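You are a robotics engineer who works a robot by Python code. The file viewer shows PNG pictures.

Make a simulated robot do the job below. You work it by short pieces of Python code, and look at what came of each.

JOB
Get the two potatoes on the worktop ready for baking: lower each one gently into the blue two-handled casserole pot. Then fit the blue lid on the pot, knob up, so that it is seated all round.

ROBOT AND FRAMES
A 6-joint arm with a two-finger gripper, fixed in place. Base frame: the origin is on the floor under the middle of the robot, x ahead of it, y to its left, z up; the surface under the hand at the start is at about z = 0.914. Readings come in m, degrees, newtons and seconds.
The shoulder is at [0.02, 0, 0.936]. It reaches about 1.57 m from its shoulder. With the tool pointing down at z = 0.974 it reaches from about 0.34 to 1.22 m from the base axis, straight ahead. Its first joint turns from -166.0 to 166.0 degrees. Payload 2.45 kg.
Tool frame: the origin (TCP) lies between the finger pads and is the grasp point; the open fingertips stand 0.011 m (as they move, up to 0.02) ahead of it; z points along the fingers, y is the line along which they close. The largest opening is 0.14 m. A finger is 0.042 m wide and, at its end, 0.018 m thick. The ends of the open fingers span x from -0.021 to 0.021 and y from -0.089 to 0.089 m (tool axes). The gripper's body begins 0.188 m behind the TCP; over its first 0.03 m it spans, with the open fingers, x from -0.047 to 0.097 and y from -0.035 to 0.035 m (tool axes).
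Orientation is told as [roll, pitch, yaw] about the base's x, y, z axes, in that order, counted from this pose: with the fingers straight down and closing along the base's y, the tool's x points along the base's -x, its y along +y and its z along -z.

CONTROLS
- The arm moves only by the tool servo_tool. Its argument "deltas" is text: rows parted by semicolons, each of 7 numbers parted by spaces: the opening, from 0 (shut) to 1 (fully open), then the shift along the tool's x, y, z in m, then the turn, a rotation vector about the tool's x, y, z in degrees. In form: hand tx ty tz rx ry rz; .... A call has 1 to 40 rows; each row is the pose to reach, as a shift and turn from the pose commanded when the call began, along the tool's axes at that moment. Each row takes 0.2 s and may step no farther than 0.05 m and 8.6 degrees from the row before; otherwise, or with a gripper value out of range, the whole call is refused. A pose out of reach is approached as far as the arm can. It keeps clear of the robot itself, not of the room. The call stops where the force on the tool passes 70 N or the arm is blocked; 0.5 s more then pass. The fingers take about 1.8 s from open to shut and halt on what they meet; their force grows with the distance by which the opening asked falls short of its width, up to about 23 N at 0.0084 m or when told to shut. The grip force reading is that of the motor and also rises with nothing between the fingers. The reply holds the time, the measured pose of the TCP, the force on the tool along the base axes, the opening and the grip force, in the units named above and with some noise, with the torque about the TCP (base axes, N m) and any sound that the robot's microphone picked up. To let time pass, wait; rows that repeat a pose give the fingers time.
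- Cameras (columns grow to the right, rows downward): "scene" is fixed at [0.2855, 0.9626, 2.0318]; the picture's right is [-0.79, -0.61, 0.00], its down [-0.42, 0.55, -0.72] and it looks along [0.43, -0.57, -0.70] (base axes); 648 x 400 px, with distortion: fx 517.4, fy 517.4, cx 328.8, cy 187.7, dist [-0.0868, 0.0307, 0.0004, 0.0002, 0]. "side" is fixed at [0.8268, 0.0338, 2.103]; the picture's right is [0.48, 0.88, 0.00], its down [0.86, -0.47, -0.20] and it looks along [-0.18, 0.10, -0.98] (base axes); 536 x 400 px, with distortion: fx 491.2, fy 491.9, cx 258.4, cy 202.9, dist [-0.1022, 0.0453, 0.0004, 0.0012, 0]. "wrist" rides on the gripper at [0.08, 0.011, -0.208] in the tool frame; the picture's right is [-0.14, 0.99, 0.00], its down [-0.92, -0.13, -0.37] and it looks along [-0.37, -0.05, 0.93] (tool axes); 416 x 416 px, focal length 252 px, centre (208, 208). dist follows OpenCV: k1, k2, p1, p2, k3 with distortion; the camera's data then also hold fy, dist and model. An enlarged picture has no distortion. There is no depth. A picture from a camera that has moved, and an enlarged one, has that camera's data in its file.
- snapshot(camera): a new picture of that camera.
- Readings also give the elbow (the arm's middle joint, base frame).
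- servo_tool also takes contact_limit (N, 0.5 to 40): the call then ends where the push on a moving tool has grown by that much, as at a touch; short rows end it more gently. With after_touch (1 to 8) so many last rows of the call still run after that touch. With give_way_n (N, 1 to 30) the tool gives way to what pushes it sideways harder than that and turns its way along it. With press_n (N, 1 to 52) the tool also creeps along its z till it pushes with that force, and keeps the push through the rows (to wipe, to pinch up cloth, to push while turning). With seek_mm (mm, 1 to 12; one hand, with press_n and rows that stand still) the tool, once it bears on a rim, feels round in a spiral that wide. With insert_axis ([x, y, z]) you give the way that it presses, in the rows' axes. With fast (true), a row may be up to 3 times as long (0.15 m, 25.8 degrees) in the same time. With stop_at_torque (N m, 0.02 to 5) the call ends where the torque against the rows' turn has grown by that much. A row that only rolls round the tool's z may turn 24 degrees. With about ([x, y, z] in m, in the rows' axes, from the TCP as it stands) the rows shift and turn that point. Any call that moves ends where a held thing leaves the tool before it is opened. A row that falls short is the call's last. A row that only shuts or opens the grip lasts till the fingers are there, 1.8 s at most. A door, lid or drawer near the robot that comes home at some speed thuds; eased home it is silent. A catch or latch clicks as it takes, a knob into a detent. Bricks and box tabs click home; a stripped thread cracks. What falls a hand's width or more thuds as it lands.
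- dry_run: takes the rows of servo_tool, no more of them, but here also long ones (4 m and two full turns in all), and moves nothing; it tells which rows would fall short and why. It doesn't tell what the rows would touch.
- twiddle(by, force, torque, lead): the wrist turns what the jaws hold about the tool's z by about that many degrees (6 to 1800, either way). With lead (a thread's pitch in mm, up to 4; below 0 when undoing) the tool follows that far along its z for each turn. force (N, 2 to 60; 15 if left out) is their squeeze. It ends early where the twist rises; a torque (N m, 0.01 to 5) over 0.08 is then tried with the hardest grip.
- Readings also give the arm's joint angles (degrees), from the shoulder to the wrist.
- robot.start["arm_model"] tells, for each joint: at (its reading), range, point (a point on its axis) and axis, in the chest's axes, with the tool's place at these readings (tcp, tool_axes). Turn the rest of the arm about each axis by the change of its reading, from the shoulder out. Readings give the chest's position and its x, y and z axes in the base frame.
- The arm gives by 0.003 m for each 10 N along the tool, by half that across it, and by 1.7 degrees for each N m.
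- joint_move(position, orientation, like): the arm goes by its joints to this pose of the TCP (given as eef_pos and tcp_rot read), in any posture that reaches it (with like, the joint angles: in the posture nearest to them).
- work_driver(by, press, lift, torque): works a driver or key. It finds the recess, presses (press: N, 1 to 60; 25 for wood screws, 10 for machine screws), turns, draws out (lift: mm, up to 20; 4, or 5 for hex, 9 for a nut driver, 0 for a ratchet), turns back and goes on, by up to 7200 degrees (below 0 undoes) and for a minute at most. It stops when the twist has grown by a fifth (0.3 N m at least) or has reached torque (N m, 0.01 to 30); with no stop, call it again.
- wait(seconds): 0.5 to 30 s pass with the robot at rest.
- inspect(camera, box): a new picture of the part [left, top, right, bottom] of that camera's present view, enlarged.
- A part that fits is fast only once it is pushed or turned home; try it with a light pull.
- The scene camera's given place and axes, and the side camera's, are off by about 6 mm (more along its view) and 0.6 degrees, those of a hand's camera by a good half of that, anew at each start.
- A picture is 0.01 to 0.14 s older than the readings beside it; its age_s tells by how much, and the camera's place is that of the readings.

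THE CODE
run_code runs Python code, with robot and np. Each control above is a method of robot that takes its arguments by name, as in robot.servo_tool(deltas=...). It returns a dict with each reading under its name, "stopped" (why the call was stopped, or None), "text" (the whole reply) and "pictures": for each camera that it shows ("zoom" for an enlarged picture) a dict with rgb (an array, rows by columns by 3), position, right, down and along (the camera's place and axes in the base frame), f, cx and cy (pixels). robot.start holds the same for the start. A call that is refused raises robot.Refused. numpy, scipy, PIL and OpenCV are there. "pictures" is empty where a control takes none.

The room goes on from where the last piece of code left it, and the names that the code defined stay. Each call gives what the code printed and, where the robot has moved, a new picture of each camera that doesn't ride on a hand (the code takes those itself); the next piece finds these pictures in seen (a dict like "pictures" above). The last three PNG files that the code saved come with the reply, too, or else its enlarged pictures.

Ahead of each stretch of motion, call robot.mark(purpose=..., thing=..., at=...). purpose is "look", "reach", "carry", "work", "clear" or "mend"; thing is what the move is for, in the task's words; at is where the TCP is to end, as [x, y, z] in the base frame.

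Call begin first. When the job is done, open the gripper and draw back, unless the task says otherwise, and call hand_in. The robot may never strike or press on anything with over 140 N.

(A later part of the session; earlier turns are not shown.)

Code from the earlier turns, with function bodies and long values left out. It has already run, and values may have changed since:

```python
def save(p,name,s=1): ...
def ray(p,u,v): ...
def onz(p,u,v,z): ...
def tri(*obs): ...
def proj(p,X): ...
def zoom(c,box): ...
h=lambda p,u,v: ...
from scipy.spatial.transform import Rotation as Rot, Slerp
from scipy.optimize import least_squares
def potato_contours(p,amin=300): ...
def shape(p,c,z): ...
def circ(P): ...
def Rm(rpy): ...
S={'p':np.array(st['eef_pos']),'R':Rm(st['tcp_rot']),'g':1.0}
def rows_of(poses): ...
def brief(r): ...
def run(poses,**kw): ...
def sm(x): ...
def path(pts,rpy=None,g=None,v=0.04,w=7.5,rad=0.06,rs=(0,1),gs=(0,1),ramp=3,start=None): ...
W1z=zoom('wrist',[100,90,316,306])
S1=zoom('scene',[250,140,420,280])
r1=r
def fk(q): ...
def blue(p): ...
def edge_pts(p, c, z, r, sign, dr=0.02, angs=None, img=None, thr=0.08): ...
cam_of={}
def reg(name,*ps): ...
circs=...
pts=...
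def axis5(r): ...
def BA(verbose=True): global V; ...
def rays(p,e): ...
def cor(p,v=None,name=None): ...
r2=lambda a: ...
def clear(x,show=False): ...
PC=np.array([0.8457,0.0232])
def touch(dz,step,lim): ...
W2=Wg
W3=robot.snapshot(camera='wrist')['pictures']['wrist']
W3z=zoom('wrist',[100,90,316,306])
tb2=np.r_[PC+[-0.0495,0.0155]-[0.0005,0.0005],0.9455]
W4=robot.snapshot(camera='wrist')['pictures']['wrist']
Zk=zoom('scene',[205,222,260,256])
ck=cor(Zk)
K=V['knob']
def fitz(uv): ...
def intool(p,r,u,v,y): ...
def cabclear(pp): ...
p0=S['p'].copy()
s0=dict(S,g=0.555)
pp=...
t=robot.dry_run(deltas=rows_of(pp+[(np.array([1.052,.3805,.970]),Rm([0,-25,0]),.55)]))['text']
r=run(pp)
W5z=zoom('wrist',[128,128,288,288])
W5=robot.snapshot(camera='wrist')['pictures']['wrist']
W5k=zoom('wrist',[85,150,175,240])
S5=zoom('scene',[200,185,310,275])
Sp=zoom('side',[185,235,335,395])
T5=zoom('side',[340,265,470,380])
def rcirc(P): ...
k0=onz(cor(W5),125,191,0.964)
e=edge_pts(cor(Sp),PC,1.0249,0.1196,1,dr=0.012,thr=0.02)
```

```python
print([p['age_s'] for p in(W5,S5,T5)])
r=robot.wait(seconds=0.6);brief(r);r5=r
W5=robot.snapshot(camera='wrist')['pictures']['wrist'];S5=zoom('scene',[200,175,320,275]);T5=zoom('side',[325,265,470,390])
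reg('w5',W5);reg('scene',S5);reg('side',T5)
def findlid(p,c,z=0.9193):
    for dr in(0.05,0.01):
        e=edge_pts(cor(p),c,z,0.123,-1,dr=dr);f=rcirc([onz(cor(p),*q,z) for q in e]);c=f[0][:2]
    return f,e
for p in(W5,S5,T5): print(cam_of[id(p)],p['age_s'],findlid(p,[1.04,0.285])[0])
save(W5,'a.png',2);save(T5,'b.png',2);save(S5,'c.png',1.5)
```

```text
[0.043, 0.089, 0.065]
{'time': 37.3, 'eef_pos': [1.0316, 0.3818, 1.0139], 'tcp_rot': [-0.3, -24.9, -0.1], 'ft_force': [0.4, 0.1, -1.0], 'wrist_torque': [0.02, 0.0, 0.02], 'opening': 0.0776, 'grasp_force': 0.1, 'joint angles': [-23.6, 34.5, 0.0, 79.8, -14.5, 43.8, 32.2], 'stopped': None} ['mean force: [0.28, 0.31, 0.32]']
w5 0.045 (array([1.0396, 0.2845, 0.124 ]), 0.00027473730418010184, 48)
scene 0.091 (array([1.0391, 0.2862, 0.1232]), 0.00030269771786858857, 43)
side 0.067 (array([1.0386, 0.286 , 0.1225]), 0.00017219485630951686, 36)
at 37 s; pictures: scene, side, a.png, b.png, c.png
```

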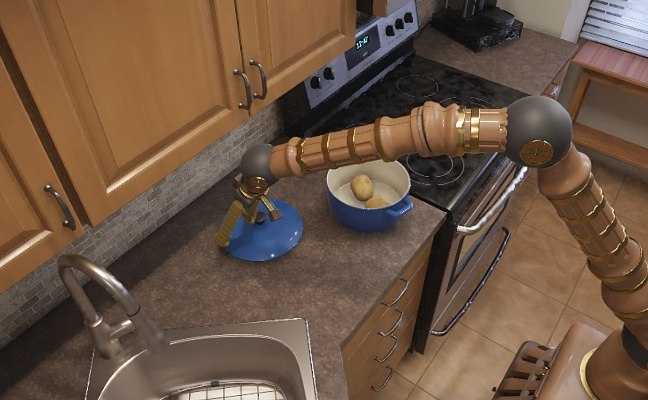

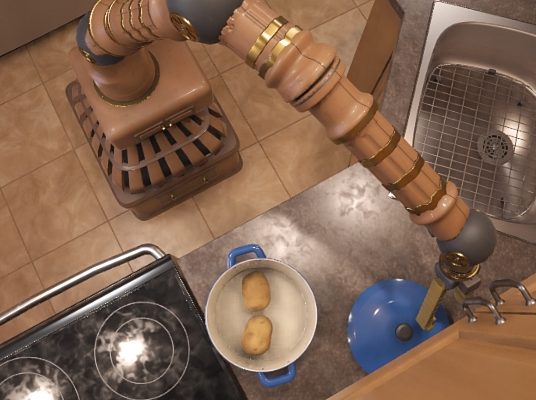

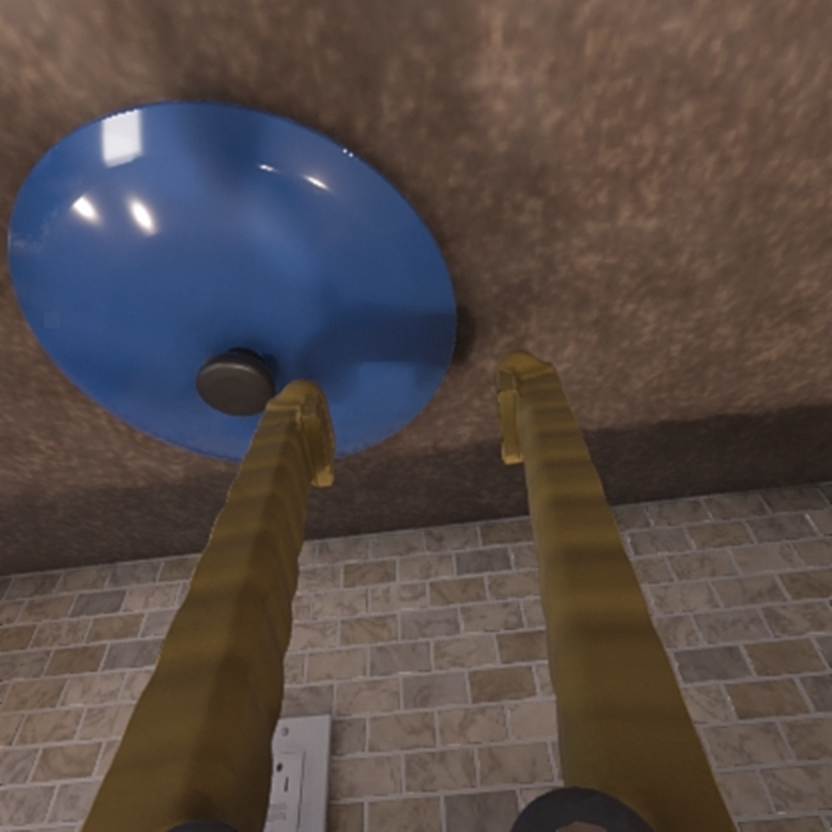

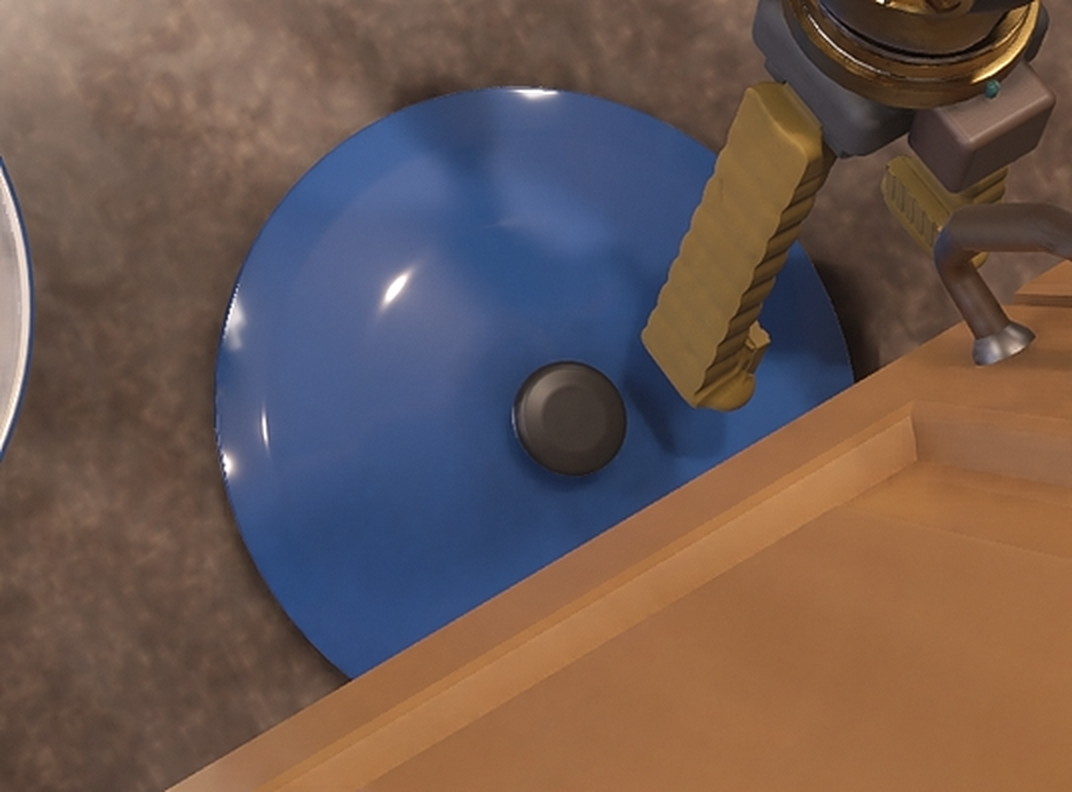

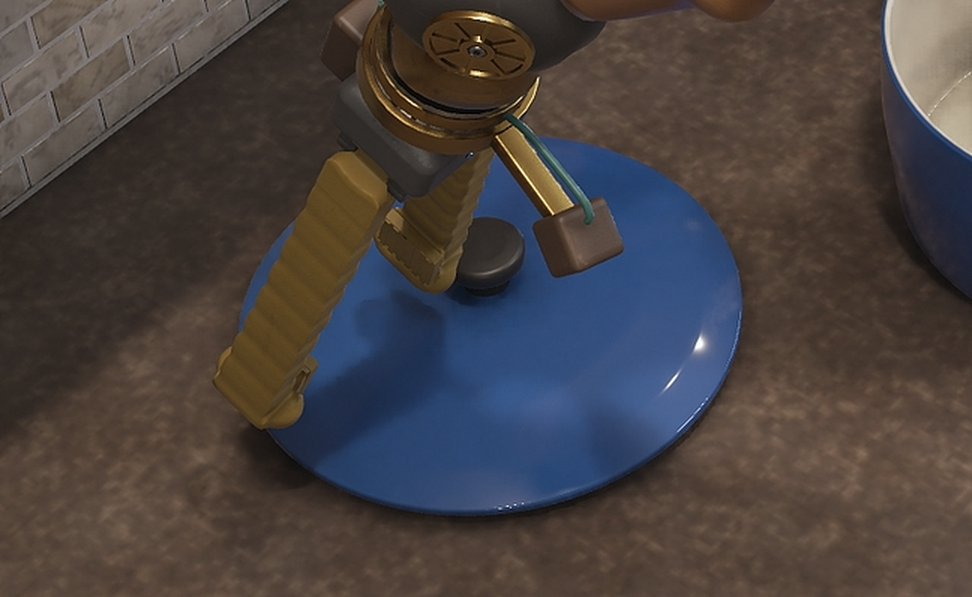

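```python
robot.mark(purpose='reach',thing='knob of the blue lid',at=[1.039,0.2858,0.972])
pp=path([[1.028,0.2852,1.013],[1.0365,0.2852,0.984]],v=0.018,rad=0.022,ramp=3)
print(len(pp),cabclear(pp));r=run(pp);r6=r
W6=robot.snapshot(camera='wrist')['pictures']['wrist'];W6z=zoom('wrist',[148,138,268,258]);S6=zoom('scene',[225,185,295,240]);T6=zoom('side',[370,300,440,355])
reg('w6',W6,W6z);reg('scene',S6);reg('side',T6)
print(findlid(W6,[1.039,0.286])[0])
save(W6z,'a.png',2);save(S6,'b.png',2);save(T6,'c.png',2)
```

```text
10 0.04720169882275871
{'time': 39.7, 'eef_pos': [1.038, 0.286, 0.9843], 'tcp_rot': [-0.2, -24.9, -0.2], 'ft_force': [-0.4, 0.6, 0.5], 'wrist_torque': [-0.02, 0.04, 0.01], 'opening': 0.0776, 'grasp_force': 0.0, 'joint angles': [-18.0, 33.1, 0.0, 85.5, -12.4, 38.2, 26.3], 'stopped': None} ["joints allow a turn about the tool's z of: [140.0, -200.0]"]
(array([1.0423, 0.2842, 0.1247]), 0.00015761336826704275, 51)
at 40 s; pictures: scene, side, a.png, b.png, c.png
```

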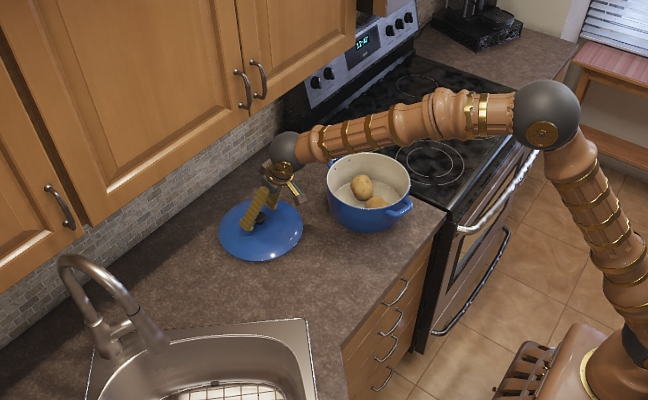

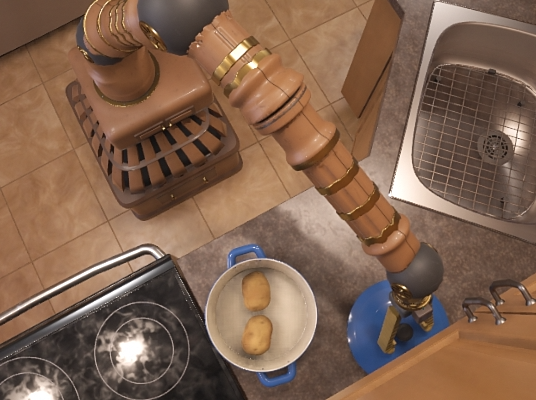

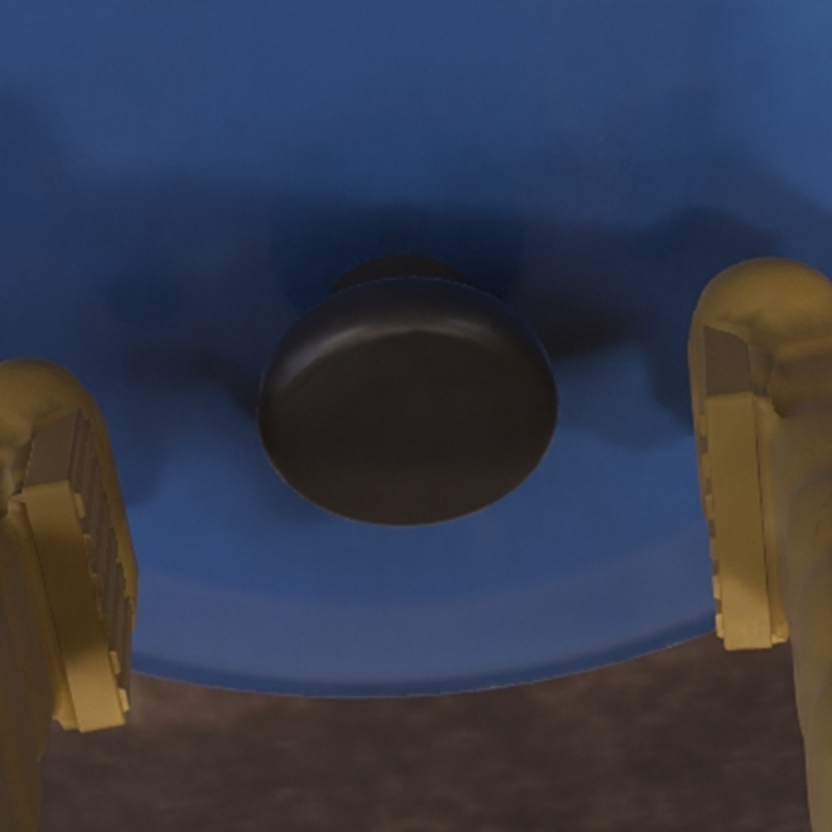

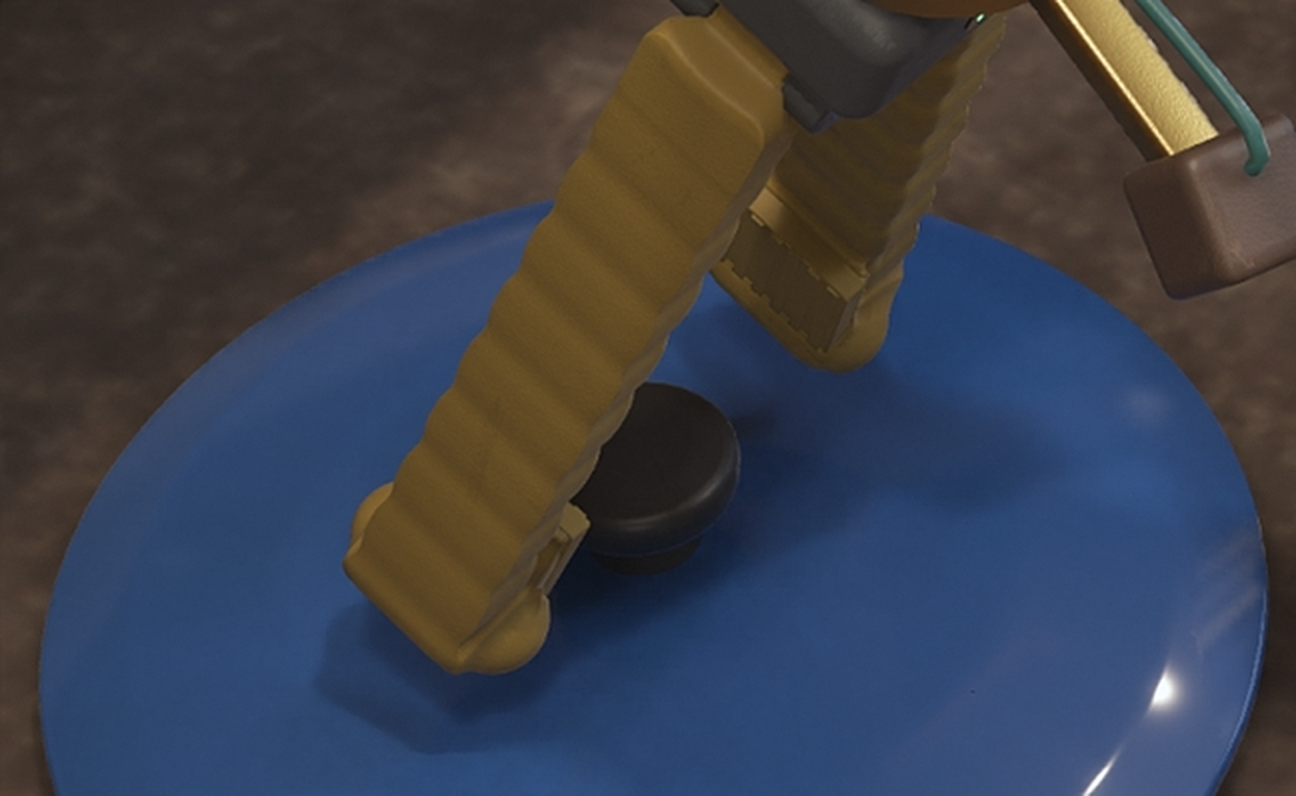

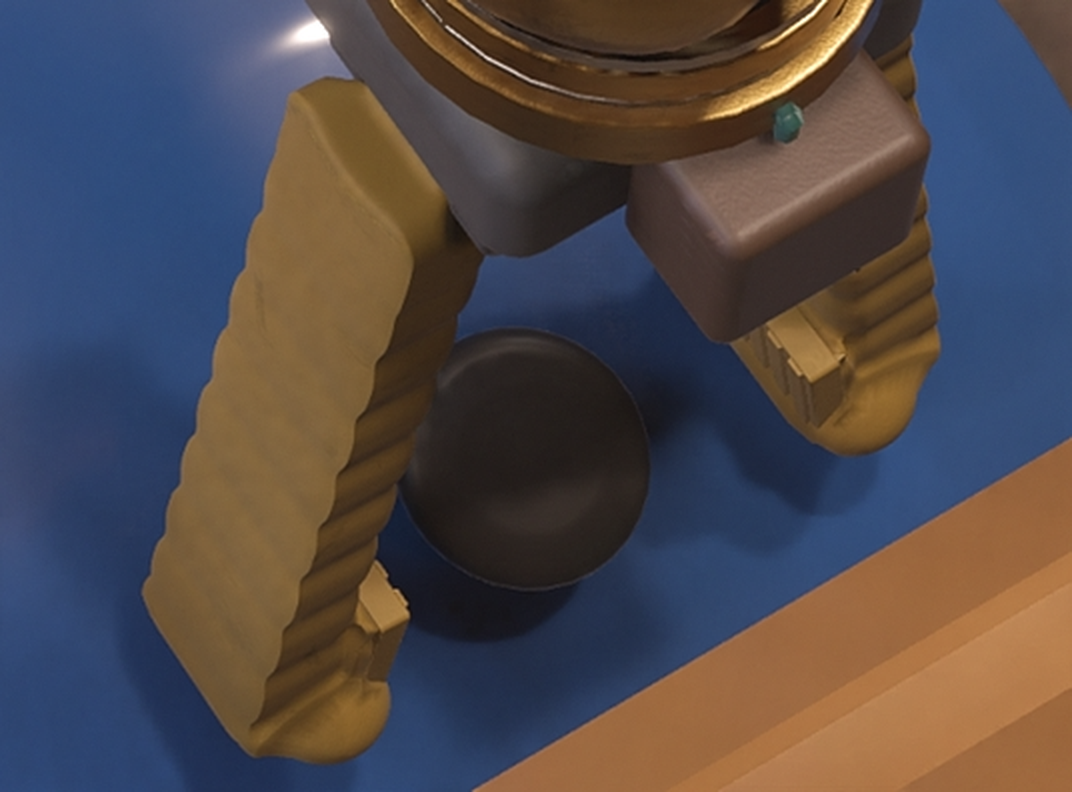

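```python
cw,cs_,ct=cor(W6z),cor(S6),cor(T6);R=Rm(r6['tcp_rot']);P=np.array(r6['eef_pos'])
for n,o in(('knob',[h(cw,408,401),h(cs_,645,469),h(ct,523,459)]),('knob2',[h(cs_,645,469),h(ct,523,459)]),('pad top',[h(cw,68,483),h(cs_,850,300)]),('pad bot',[h(cw,80,412),h(cs_,822,352)]),('pad top +',[h(cw,706,394),h(cs_,590,522)]),('cap+',[h(cw,765,330),h(cs_,503,627)]),('cap-',[h(cw,28,433),h(cs_,843,328)])):
    X,e=tri(*o);print(n,X,R.T@(X-P),np.array(e))
print(findlid(S6,[1.039,0.286])[0])
for z in(.919,.921,.923):print(z,findlid(W6,[1.039,0.286],z)[0])
```

```text
knob [1.0382 0.2854 0.9658] [ 0.0076 -0.0005  0.0169] [0.0011 0.0013 0.0007]
knob2 [1.0381 0.2858 0.9648] [ 0.0081 -0.0002  0.0177] [0.0008 0.0008]
pad top [1.0144 0.247  0.9966] [ 0.0161 -0.0391 -0.0209] [0.0013 0.0013]
pad bot [1.0295 0.2418 0.9681] [ 0.0144 -0.0442  0.0114] [0.0013 0.0013]
pad top + [1.0154 0.3209 0.9957] [ 0.0158  0.0348 -0.02  ] [0.0006 0.0006]
cap+ [1.0312 0.3333 0.9676] [0.0133 0.0473 0.0121] [0.0017 0.0017]
cap- [1.0297 0.2351 0.97  ] [ 0.0134 -0.0509  0.0098] [0.0018 0.0018]
(array([1.0398, 0.2853, 0.1229]), 5.0932039868542556e-05, 21)
0.919 (array([1.0425, 0.2842, 0.1249]), 0.0001437365448787864, 51)
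0.921 (array([1.041 , 0.2843, 0.1238]), 0.00013765647394658326, 50)
0.923 (array([1.0394, 0.2844, 0.1226]), 0.0001505761596876029, 50)
at 40 s; pictures: none, as the robot has not moved
```

```python
r=run(path([[1.038,0.2845,0.9728]],g=0.47,v=0.004,ramp=1),contact_limit=4)
r=run([(S['p'],S['R'],0.0)]);r7=r
W7=robot.snapshot(camera='wrist')['pictures']['wrist'];W7z=zoom('wrist',[148,138,268,258]);S7=zoom('scene',[225,185,295,240])
reg('w7',W7,W7z);reg('scene',S7)
f,e7=findlid(W7,[1.039,0.286],0.9225);print(f)
save(W7z,'a.png',2);save(S7,'b.png',2)
```

```text
{'time': 41.0, 'eef_pos': [1.0397, 0.284, 0.972], 'tcp_rot': [-0.2, -24.9, -0.1], 'ft_force': [0.1, 0.4, 0.8], 'wrist_torque': [0.0, -0.02, -0.02], 'opening': 0.0677, 'grasp_force': 0.0, 'joint angles': [-17.9, 33.6, 0.0, 85.9, -12.7, 37.3, 26.5], 'stopped': None} ["joints allow a turn about the tool's z of: [140.0, -200.0]"]
{'time': 42.1, 'eef_pos': [1.04, 0.2858, 0.9729], 'tcp_rot': [-0.1, -24.9, -0.1], 'ft_force': [-0.9, 0.3, 1.7], 'wrist_torque': [0.01, 0.0, 0.0], 'opening': 0.0385, 'grasp_force': 22.9, 'joint angles': [-17.9, 33.6, 0.0, 85.9, -12.4, 37.3, 26.3], 'stopped': None} ['mean force: [-0.02, 1.21, 0.39]', "joints allow a turn about the tool's z of: [140.0, -200.0]"]
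(array([1.0387, 0.2849, 0.122 ]), 0.00013164174087475916, 52)
at 42 s; pictures: scene, side, a.png, b.png
```

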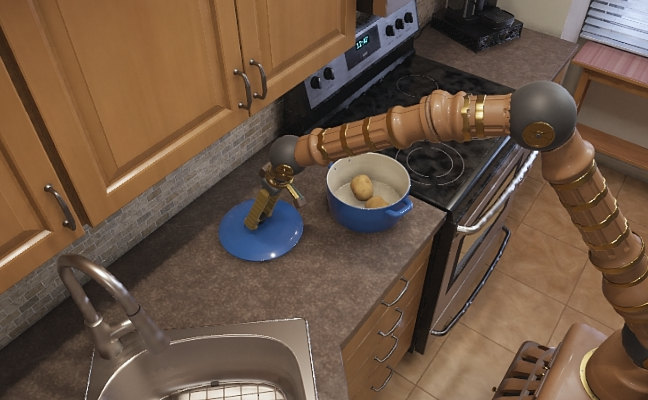

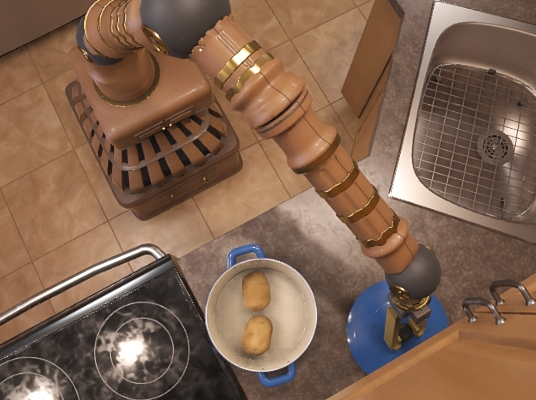

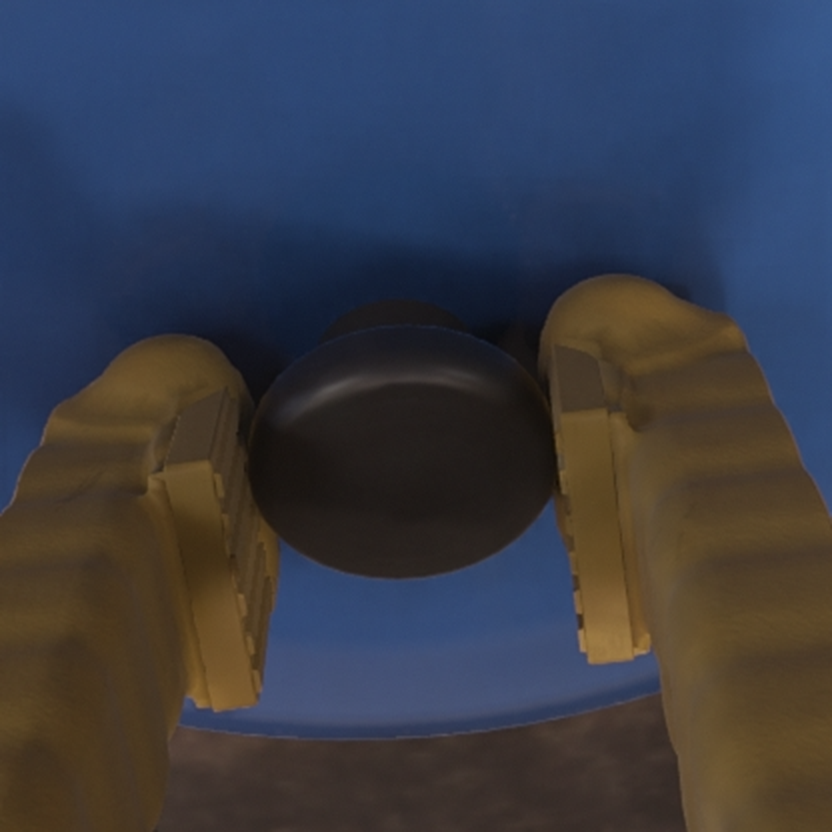

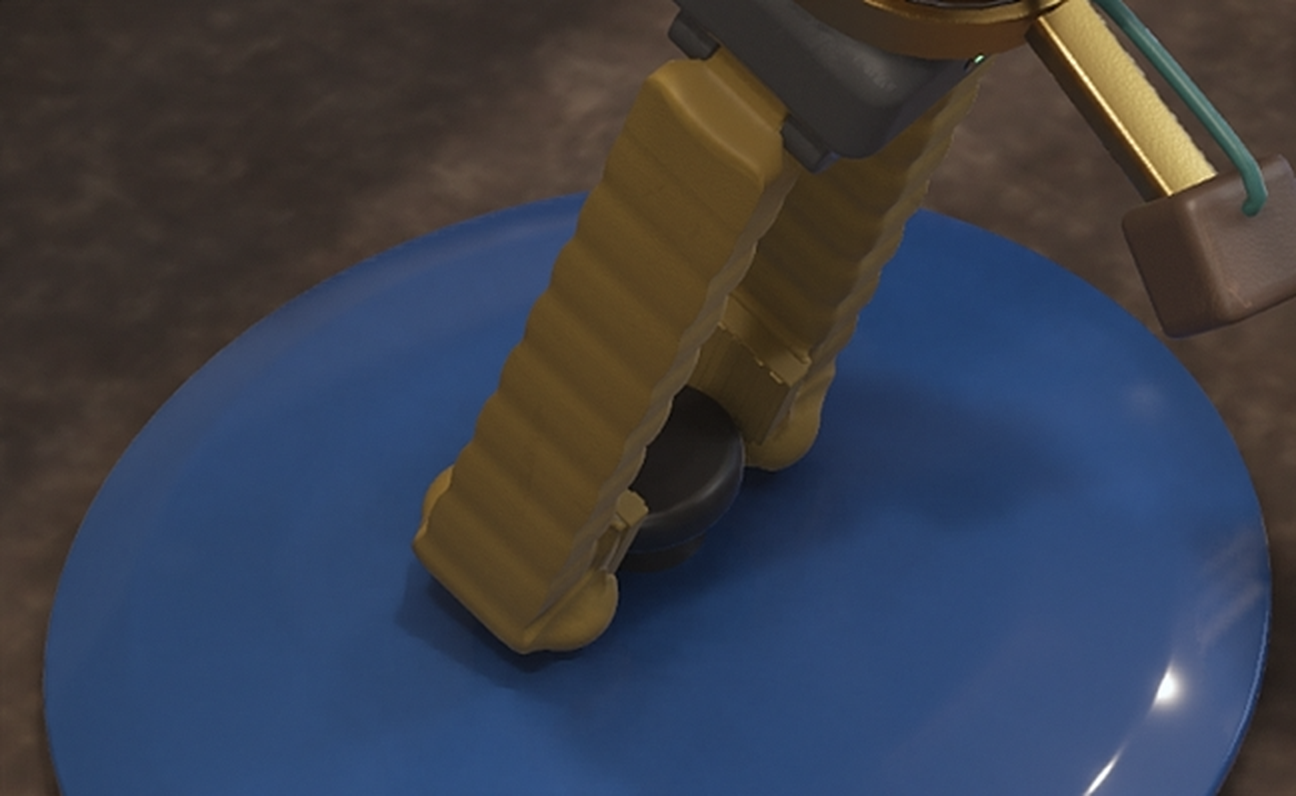

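```python
PC=np.array([0.8454,0.0233])
def lidpose(obs,c0,rad=0.1228):
    def res(x):
        n=Rot.from_euler('xy',x[3:5],degrees=True).apply([0,0,1]);out=[]
        for p,e in obs:
            o,D=rays(cor(p),e);P=o+D*(((x[:3]-o)@n)/(D@n))[:,None];out.append(np.linalg.norm(P-x[:3],axis=1)-rad)
        return np.concatenate(out)
    s=least_squares(res,np.r_[c0,0,0],loss='cauchy',f_scale=.0005,x_scale=[.001,.001,.001,.5,.5]);return s.x,float(np.median(abs(s.fun)))
L7=lidpose([(W7,e7)],[1.039,0.285,0.922])[0];d7=L7[:3]-r7['eef_pos'];print('at grip',L7,d7)
robot.mark(purpose='carry',thing='blue lid onto the casserole pot',at=[PC[0],PC[1],1.08])
r=run(path([[1.034,0.2845,0.995]],v=0.007,ramp=2))
def check(r,n):
    W=robot.snapshot(camera='wrist')['pictures']['wrist'];reg(n,W);c=np.array(r['eef_pos'])+d7
    e=edge_pts(cor(W),c[:2],c[2],0.123,-1,dr=0.02);L=lidpose([(W,e)],c);print(L,L[0][:3]-r['eef_pos']);return W,L[0]
W8,L8=check(r,'w8')
ok=(not r['stopped']) and np.linalg.norm(L8[:3]-r['eef_pos']-d7)<0.003 and abs(r['opening']-0.0385)<0.0012 and -15<r['ft_force'][2]<-2 and abs(L8[3:]).max()<4
pp=path([[0.972,0.280,1.128],[PC[0]+0.015,PC[1]+0.03,1.128],[PC[0],PC[1],1.108]],v=0.022,rad=[0.045,0.03],ramp=4)
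print(ok,len(pp),cabclear(pp),min(p[2] for p,_,_ in pp if np.linalg.norm(p[:2]-PC)<0.265))
if ok and cabclear(pp)>0.035:
    r=run(pp);r9=r;W9,L9=check(r,'w9')
    S9=zoom('scene',[310,125,430,240]);T9=zoom('side',[185,235,335,395]);reg('scene',S9);reg('side',T9)
    save(W9,'a.png',2);save(S9,'b.png',2);save(T9,'c.png',2)
else: save(W8,'a.png',2);save(zoom('wrist',[148,138,268,258]),'b.png',2)
```

```text
at grip [ 1.0398  0.2849  0.9214 -0.0245  0.2355] [-0.0002 -0.0009 -0.0515]
{'time': 43.9, 'eef_pos': [1.0354, 0.2847, 0.9938], 'tcp_rot': [-0.2, -24.9, -0.1], 'ft_force': [0.3, -0.5, -11.4], 'wrist_torque': [-0.01, -0.03, 0.02], 'opening': 0.0385, 'grasp_force': 22.8, 'joint angles': [-18.0, 32.6, 0.0, 85.4, -12.1, 38.9, 25.9], 'stopped': None} ["joints allow a turn about the tool's z of: [140.0, -190.0]"]
(array([ 1.0357,  0.2852,  0.9443, -0.1363,  0.9202]), 0.00017031290204660987) [ 0.0003  0.0005 -0.0495]
True 24 0.011409045985266639 1.108
at 44 s; pictures: scene, side, a.png, b.png
```

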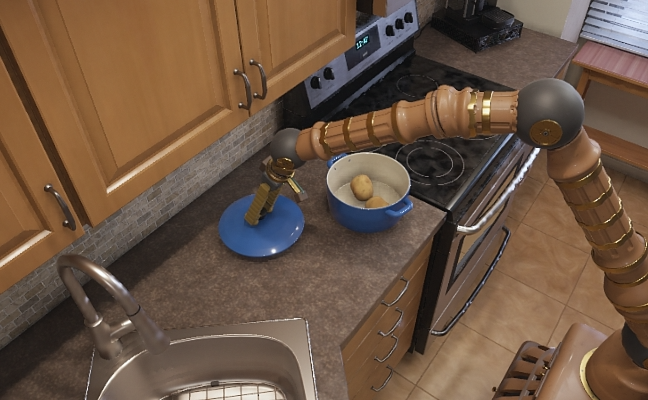

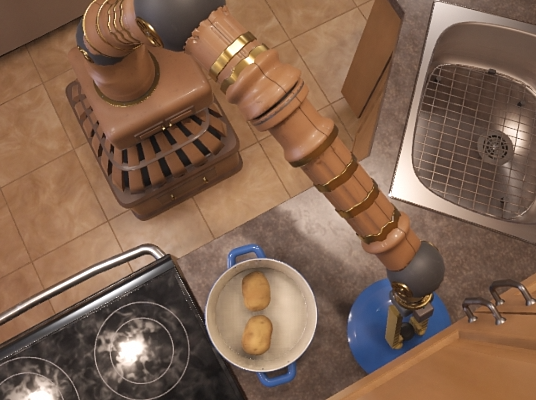

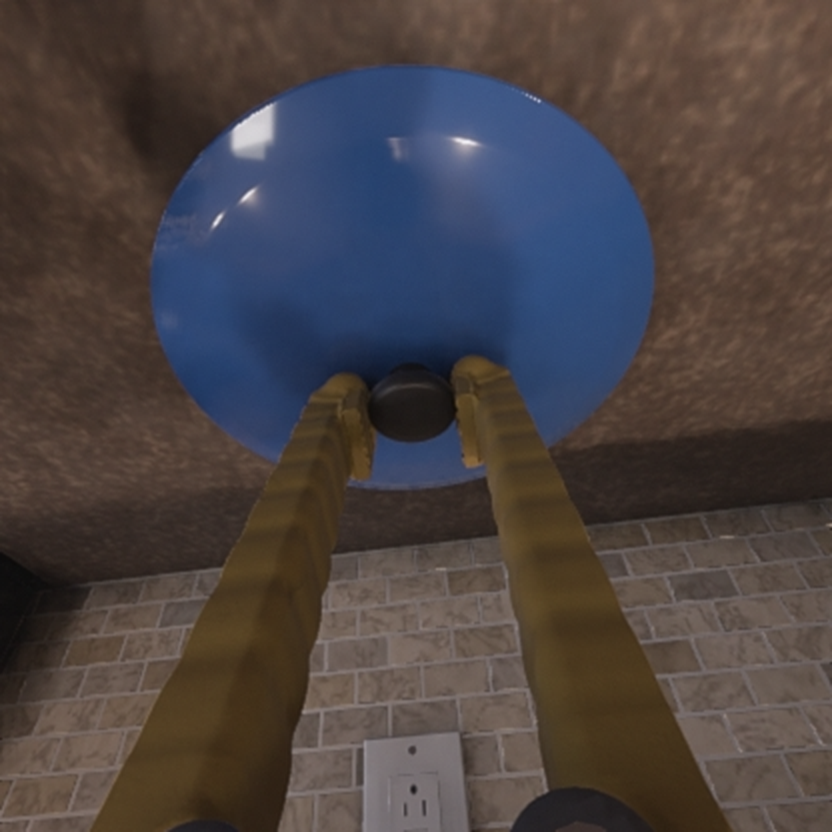

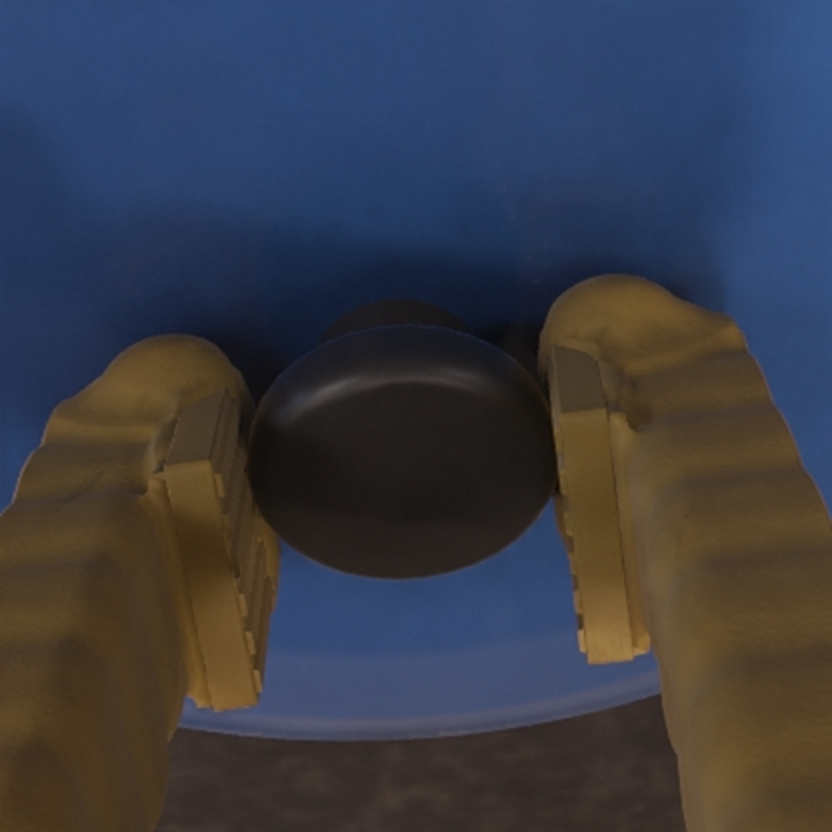

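```python
pp=path([[0.955,0.292,1.04],[0.918,0.287,1.125],[PC[0]+0.008,PC[1]+0.03,1.125],[PC[0]-0.0005,PC[1],1.106]],v=0.022,rad=[0.04,0.035,0.025],ramp=4)
gap=min(max(np.linalg.norm(p[:2]-PC)-0.246,p[2]-0.061-1.026) for p,_,_ in pp)
print(len(pp),cabclear(pp),gap)
assert cabclear(pp)>0.04 and gap>0.015
r=run(pp);r9=r;W9,L9=check(r,'w9')
S9=zoom('scene',[310,125,430,240]);T9=zoom('side',[185,235,335,395]);reg('scene',S9);reg('side',T9)
save(W9,'a.png',2);save(S9,'b.png',2);save(T9,'c.png',2)
```

```text
25 0.05803434945112458 0.019000000000000128
{'time': 49.4, 'eef_pos': [0.8462, 0.0243, 1.1051], 'tcp_rot': [-0.2, -24.9, -0.1], 'ft_force': [0.0, -0.3, -11.5], 'wrist_torque': [-0.02, -0.03, 0.0], 'opening': 0.0385, 'grasp_force': 22.9, 'joint angles': [-2.0, 11.3, 0.0, 106.9, -1.6, 36.9, 3.1], 'stopped': None} ["joints allow a turn about the tool's z of: [170.0, -170.0]"]
(array([ 0.8439,  0.0225,  1.0561, -0.6307,  1.3285]), 0.00040799120699647196) [-0.0023 -0.0018 -0.049 ]
at 49 s; pictures: scene, side, a.png, b.png, c.png
```

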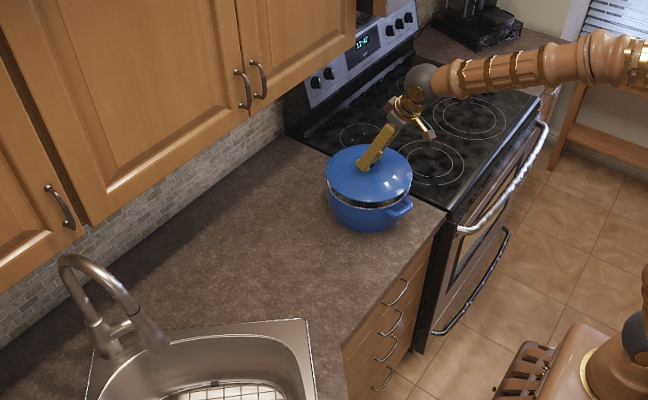

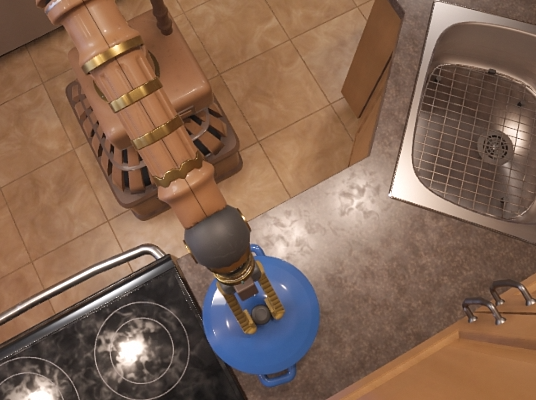

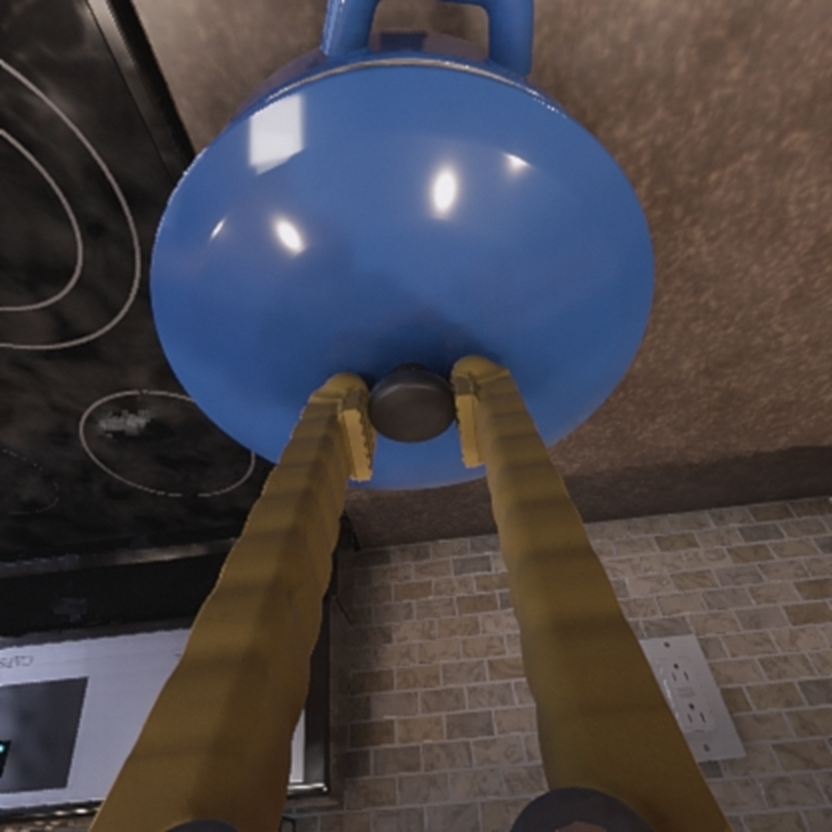

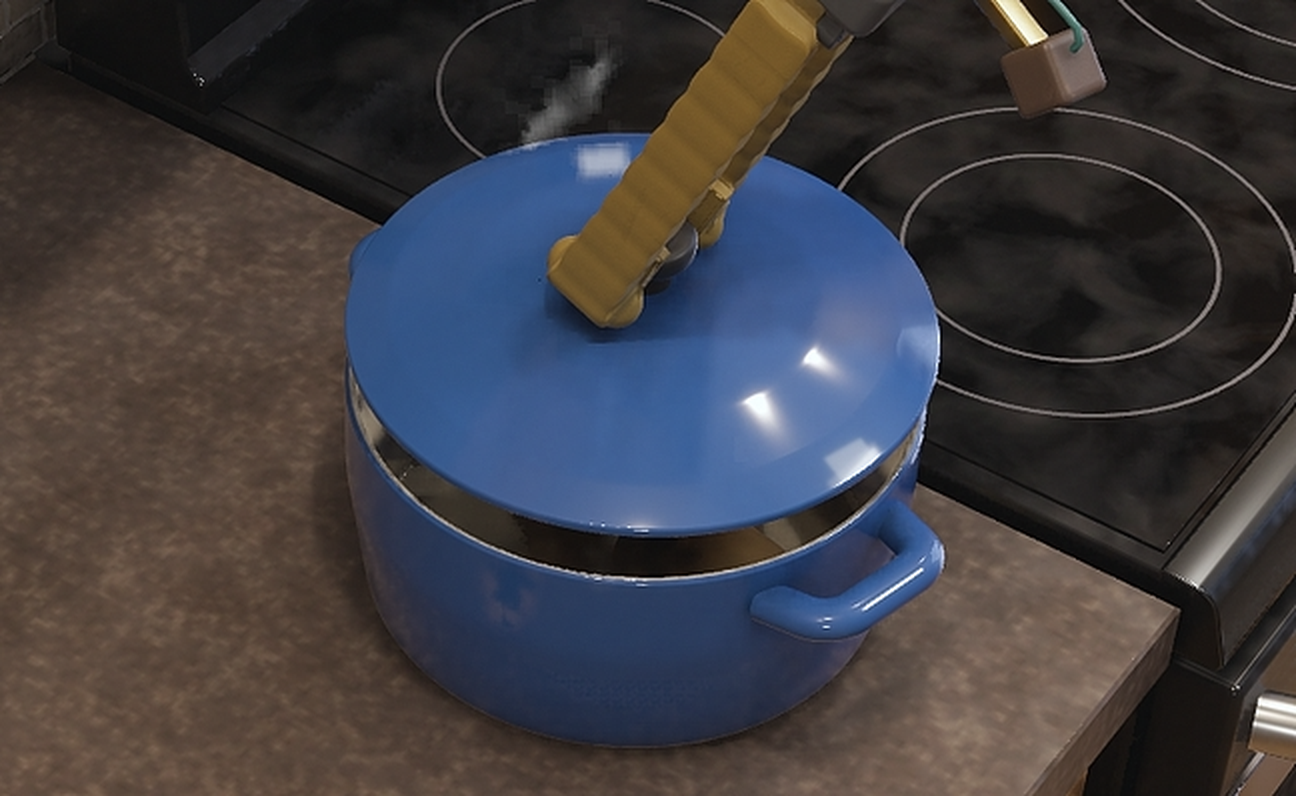

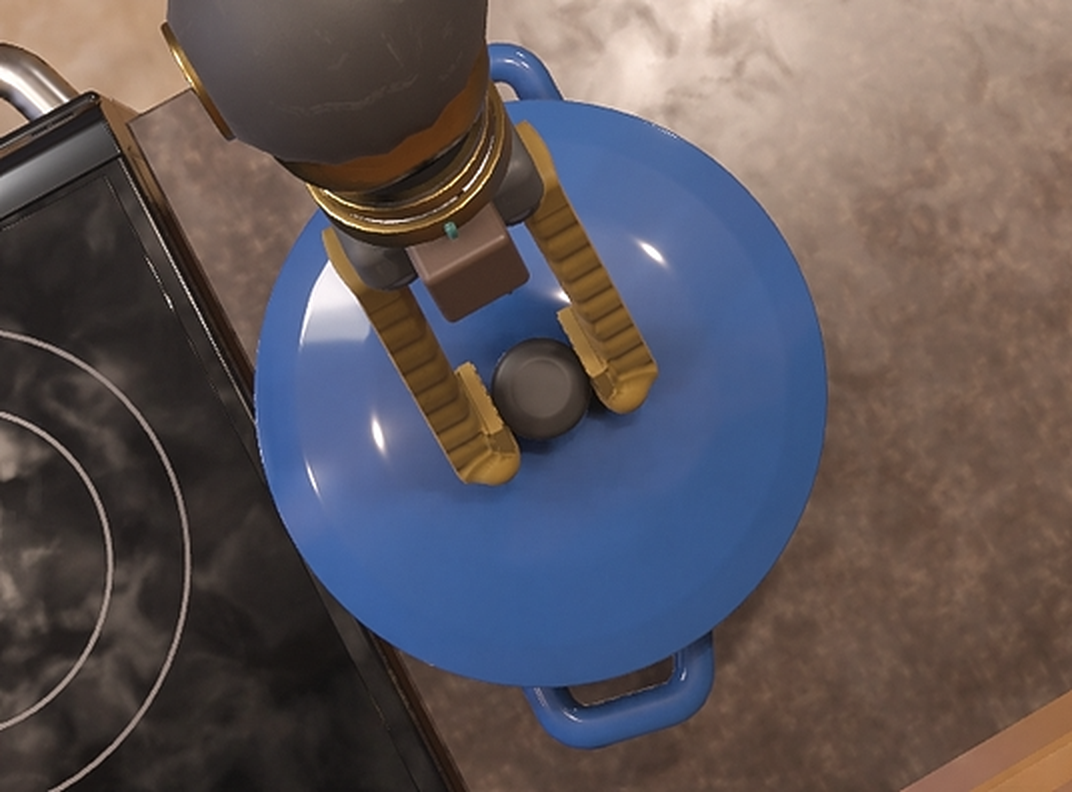

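```python
eT=edge_pts(cor(T9),PC,1.054,0.123,-1,dr=0.006);eS=edge_pts(cor(S9),PC,1.054,0.123,-1,dr=0.006);eW=edge_pts(cor(W9),PC,1.055,0.123,-1,dr=0.004)
for p,e in((T9,eT),(S9,eS),(W9,eW)):print(rcirc([onz(cor(p),*q,1.054) for q in e]))
print(lidpose([(T9,eT),(S9,eS)],[*PC,1.054]),lidpose([(T9,eT),(S9,eS),(W9,eW)],[*PC,1.054]))
print('knob',onz(cor(T9),542/2,389/2,1.098),PC)
```

```text
(array([0.8446, 0.0222, 0.1226]), 0.00019140190580686778, 49)
(array([0.8447, 0.0225, 0.1243]), 0.000509514641206181, 56)
(array([0.8444, 0.0219, 0.1237]), 0.00021329029716742054, 47)
(array([ 0.8444,  0.0224,  1.0539, -0.998 , -0.4777]), 0.00020611428268058063) (array([ 0.844 ,  0.0226,  1.0544, -1.0119, -0.4962]), 0.0003686752710526306)
knob [0.8449 0.0231 1.098 ] [0.8454 0.0233]
at 49 s; pictures: none, as the robot has not moved
```

```python
p0=S['p'].copy();dz=np.cumsum([.002,.003,.003,.003,.002,.002]+[.0015]*14)
pp=[(p0+np.r_[np.array([0.0007,0.0011])*min(1,(i+1)/4),-d],S['R'],0.0) for i,d in enumerate(dz)]
r=run(pp,contact_limit=9);r10=r;cmdxy=pp[-1][0][:2]
W10=robot.snapshot(camera='wrist')['pictures']['wrist'];S10=zoom('scene',[310,140,430,240]);T10=zoom('side',[185,235,335,395]);reg('scene',S10);reg('side',T10);reg('w10',W10)
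z=r['eef_pos'][2]-0.051
eT=edge_pts(cor(T10),PC,z,0.123,-1,dr=0.006);print(z,rcirc([onz(cor(T10),*q,z) for q in eT]))
save(W10,'a.png',2);save(S10,'b.png',2);save(T10,'c.png',2)
```

```text
{'time': 53.6, 'eef_pos': [0.8464, 0.0224, 1.0766], 'tcp_rot': [-0.2, -24.9, -0.1], 'ft_force': [-1.3, -0.2, -7.3], 'wrist_torque': [0.1, -0.04, -0.01], 'opening': 0.0385, 'grasp_force': 22.5, 'joint angles': [-2.0, 12.3, 0.0, 108.7, -1.7, 34.2, 3.3], 'stopped': "stopped in row 19: the force on the tool changed by as much as was asked; the commanded pose now lies on the row's line, as far along as the tool got"} ["joints allow a turn about the tool's z of: [170.0, -170.0]", "stopped in row 19: the force on the tool changed by as much as was asked; the commanded pose now lies on the row's line, as far along as the tool got"]
1.0256 (array([0.8455, 0.0228, 0.1226]), 0.00016001945568337728, 51)
at 54 s; pictures: scene, side, a.png, b.png, c.png
```

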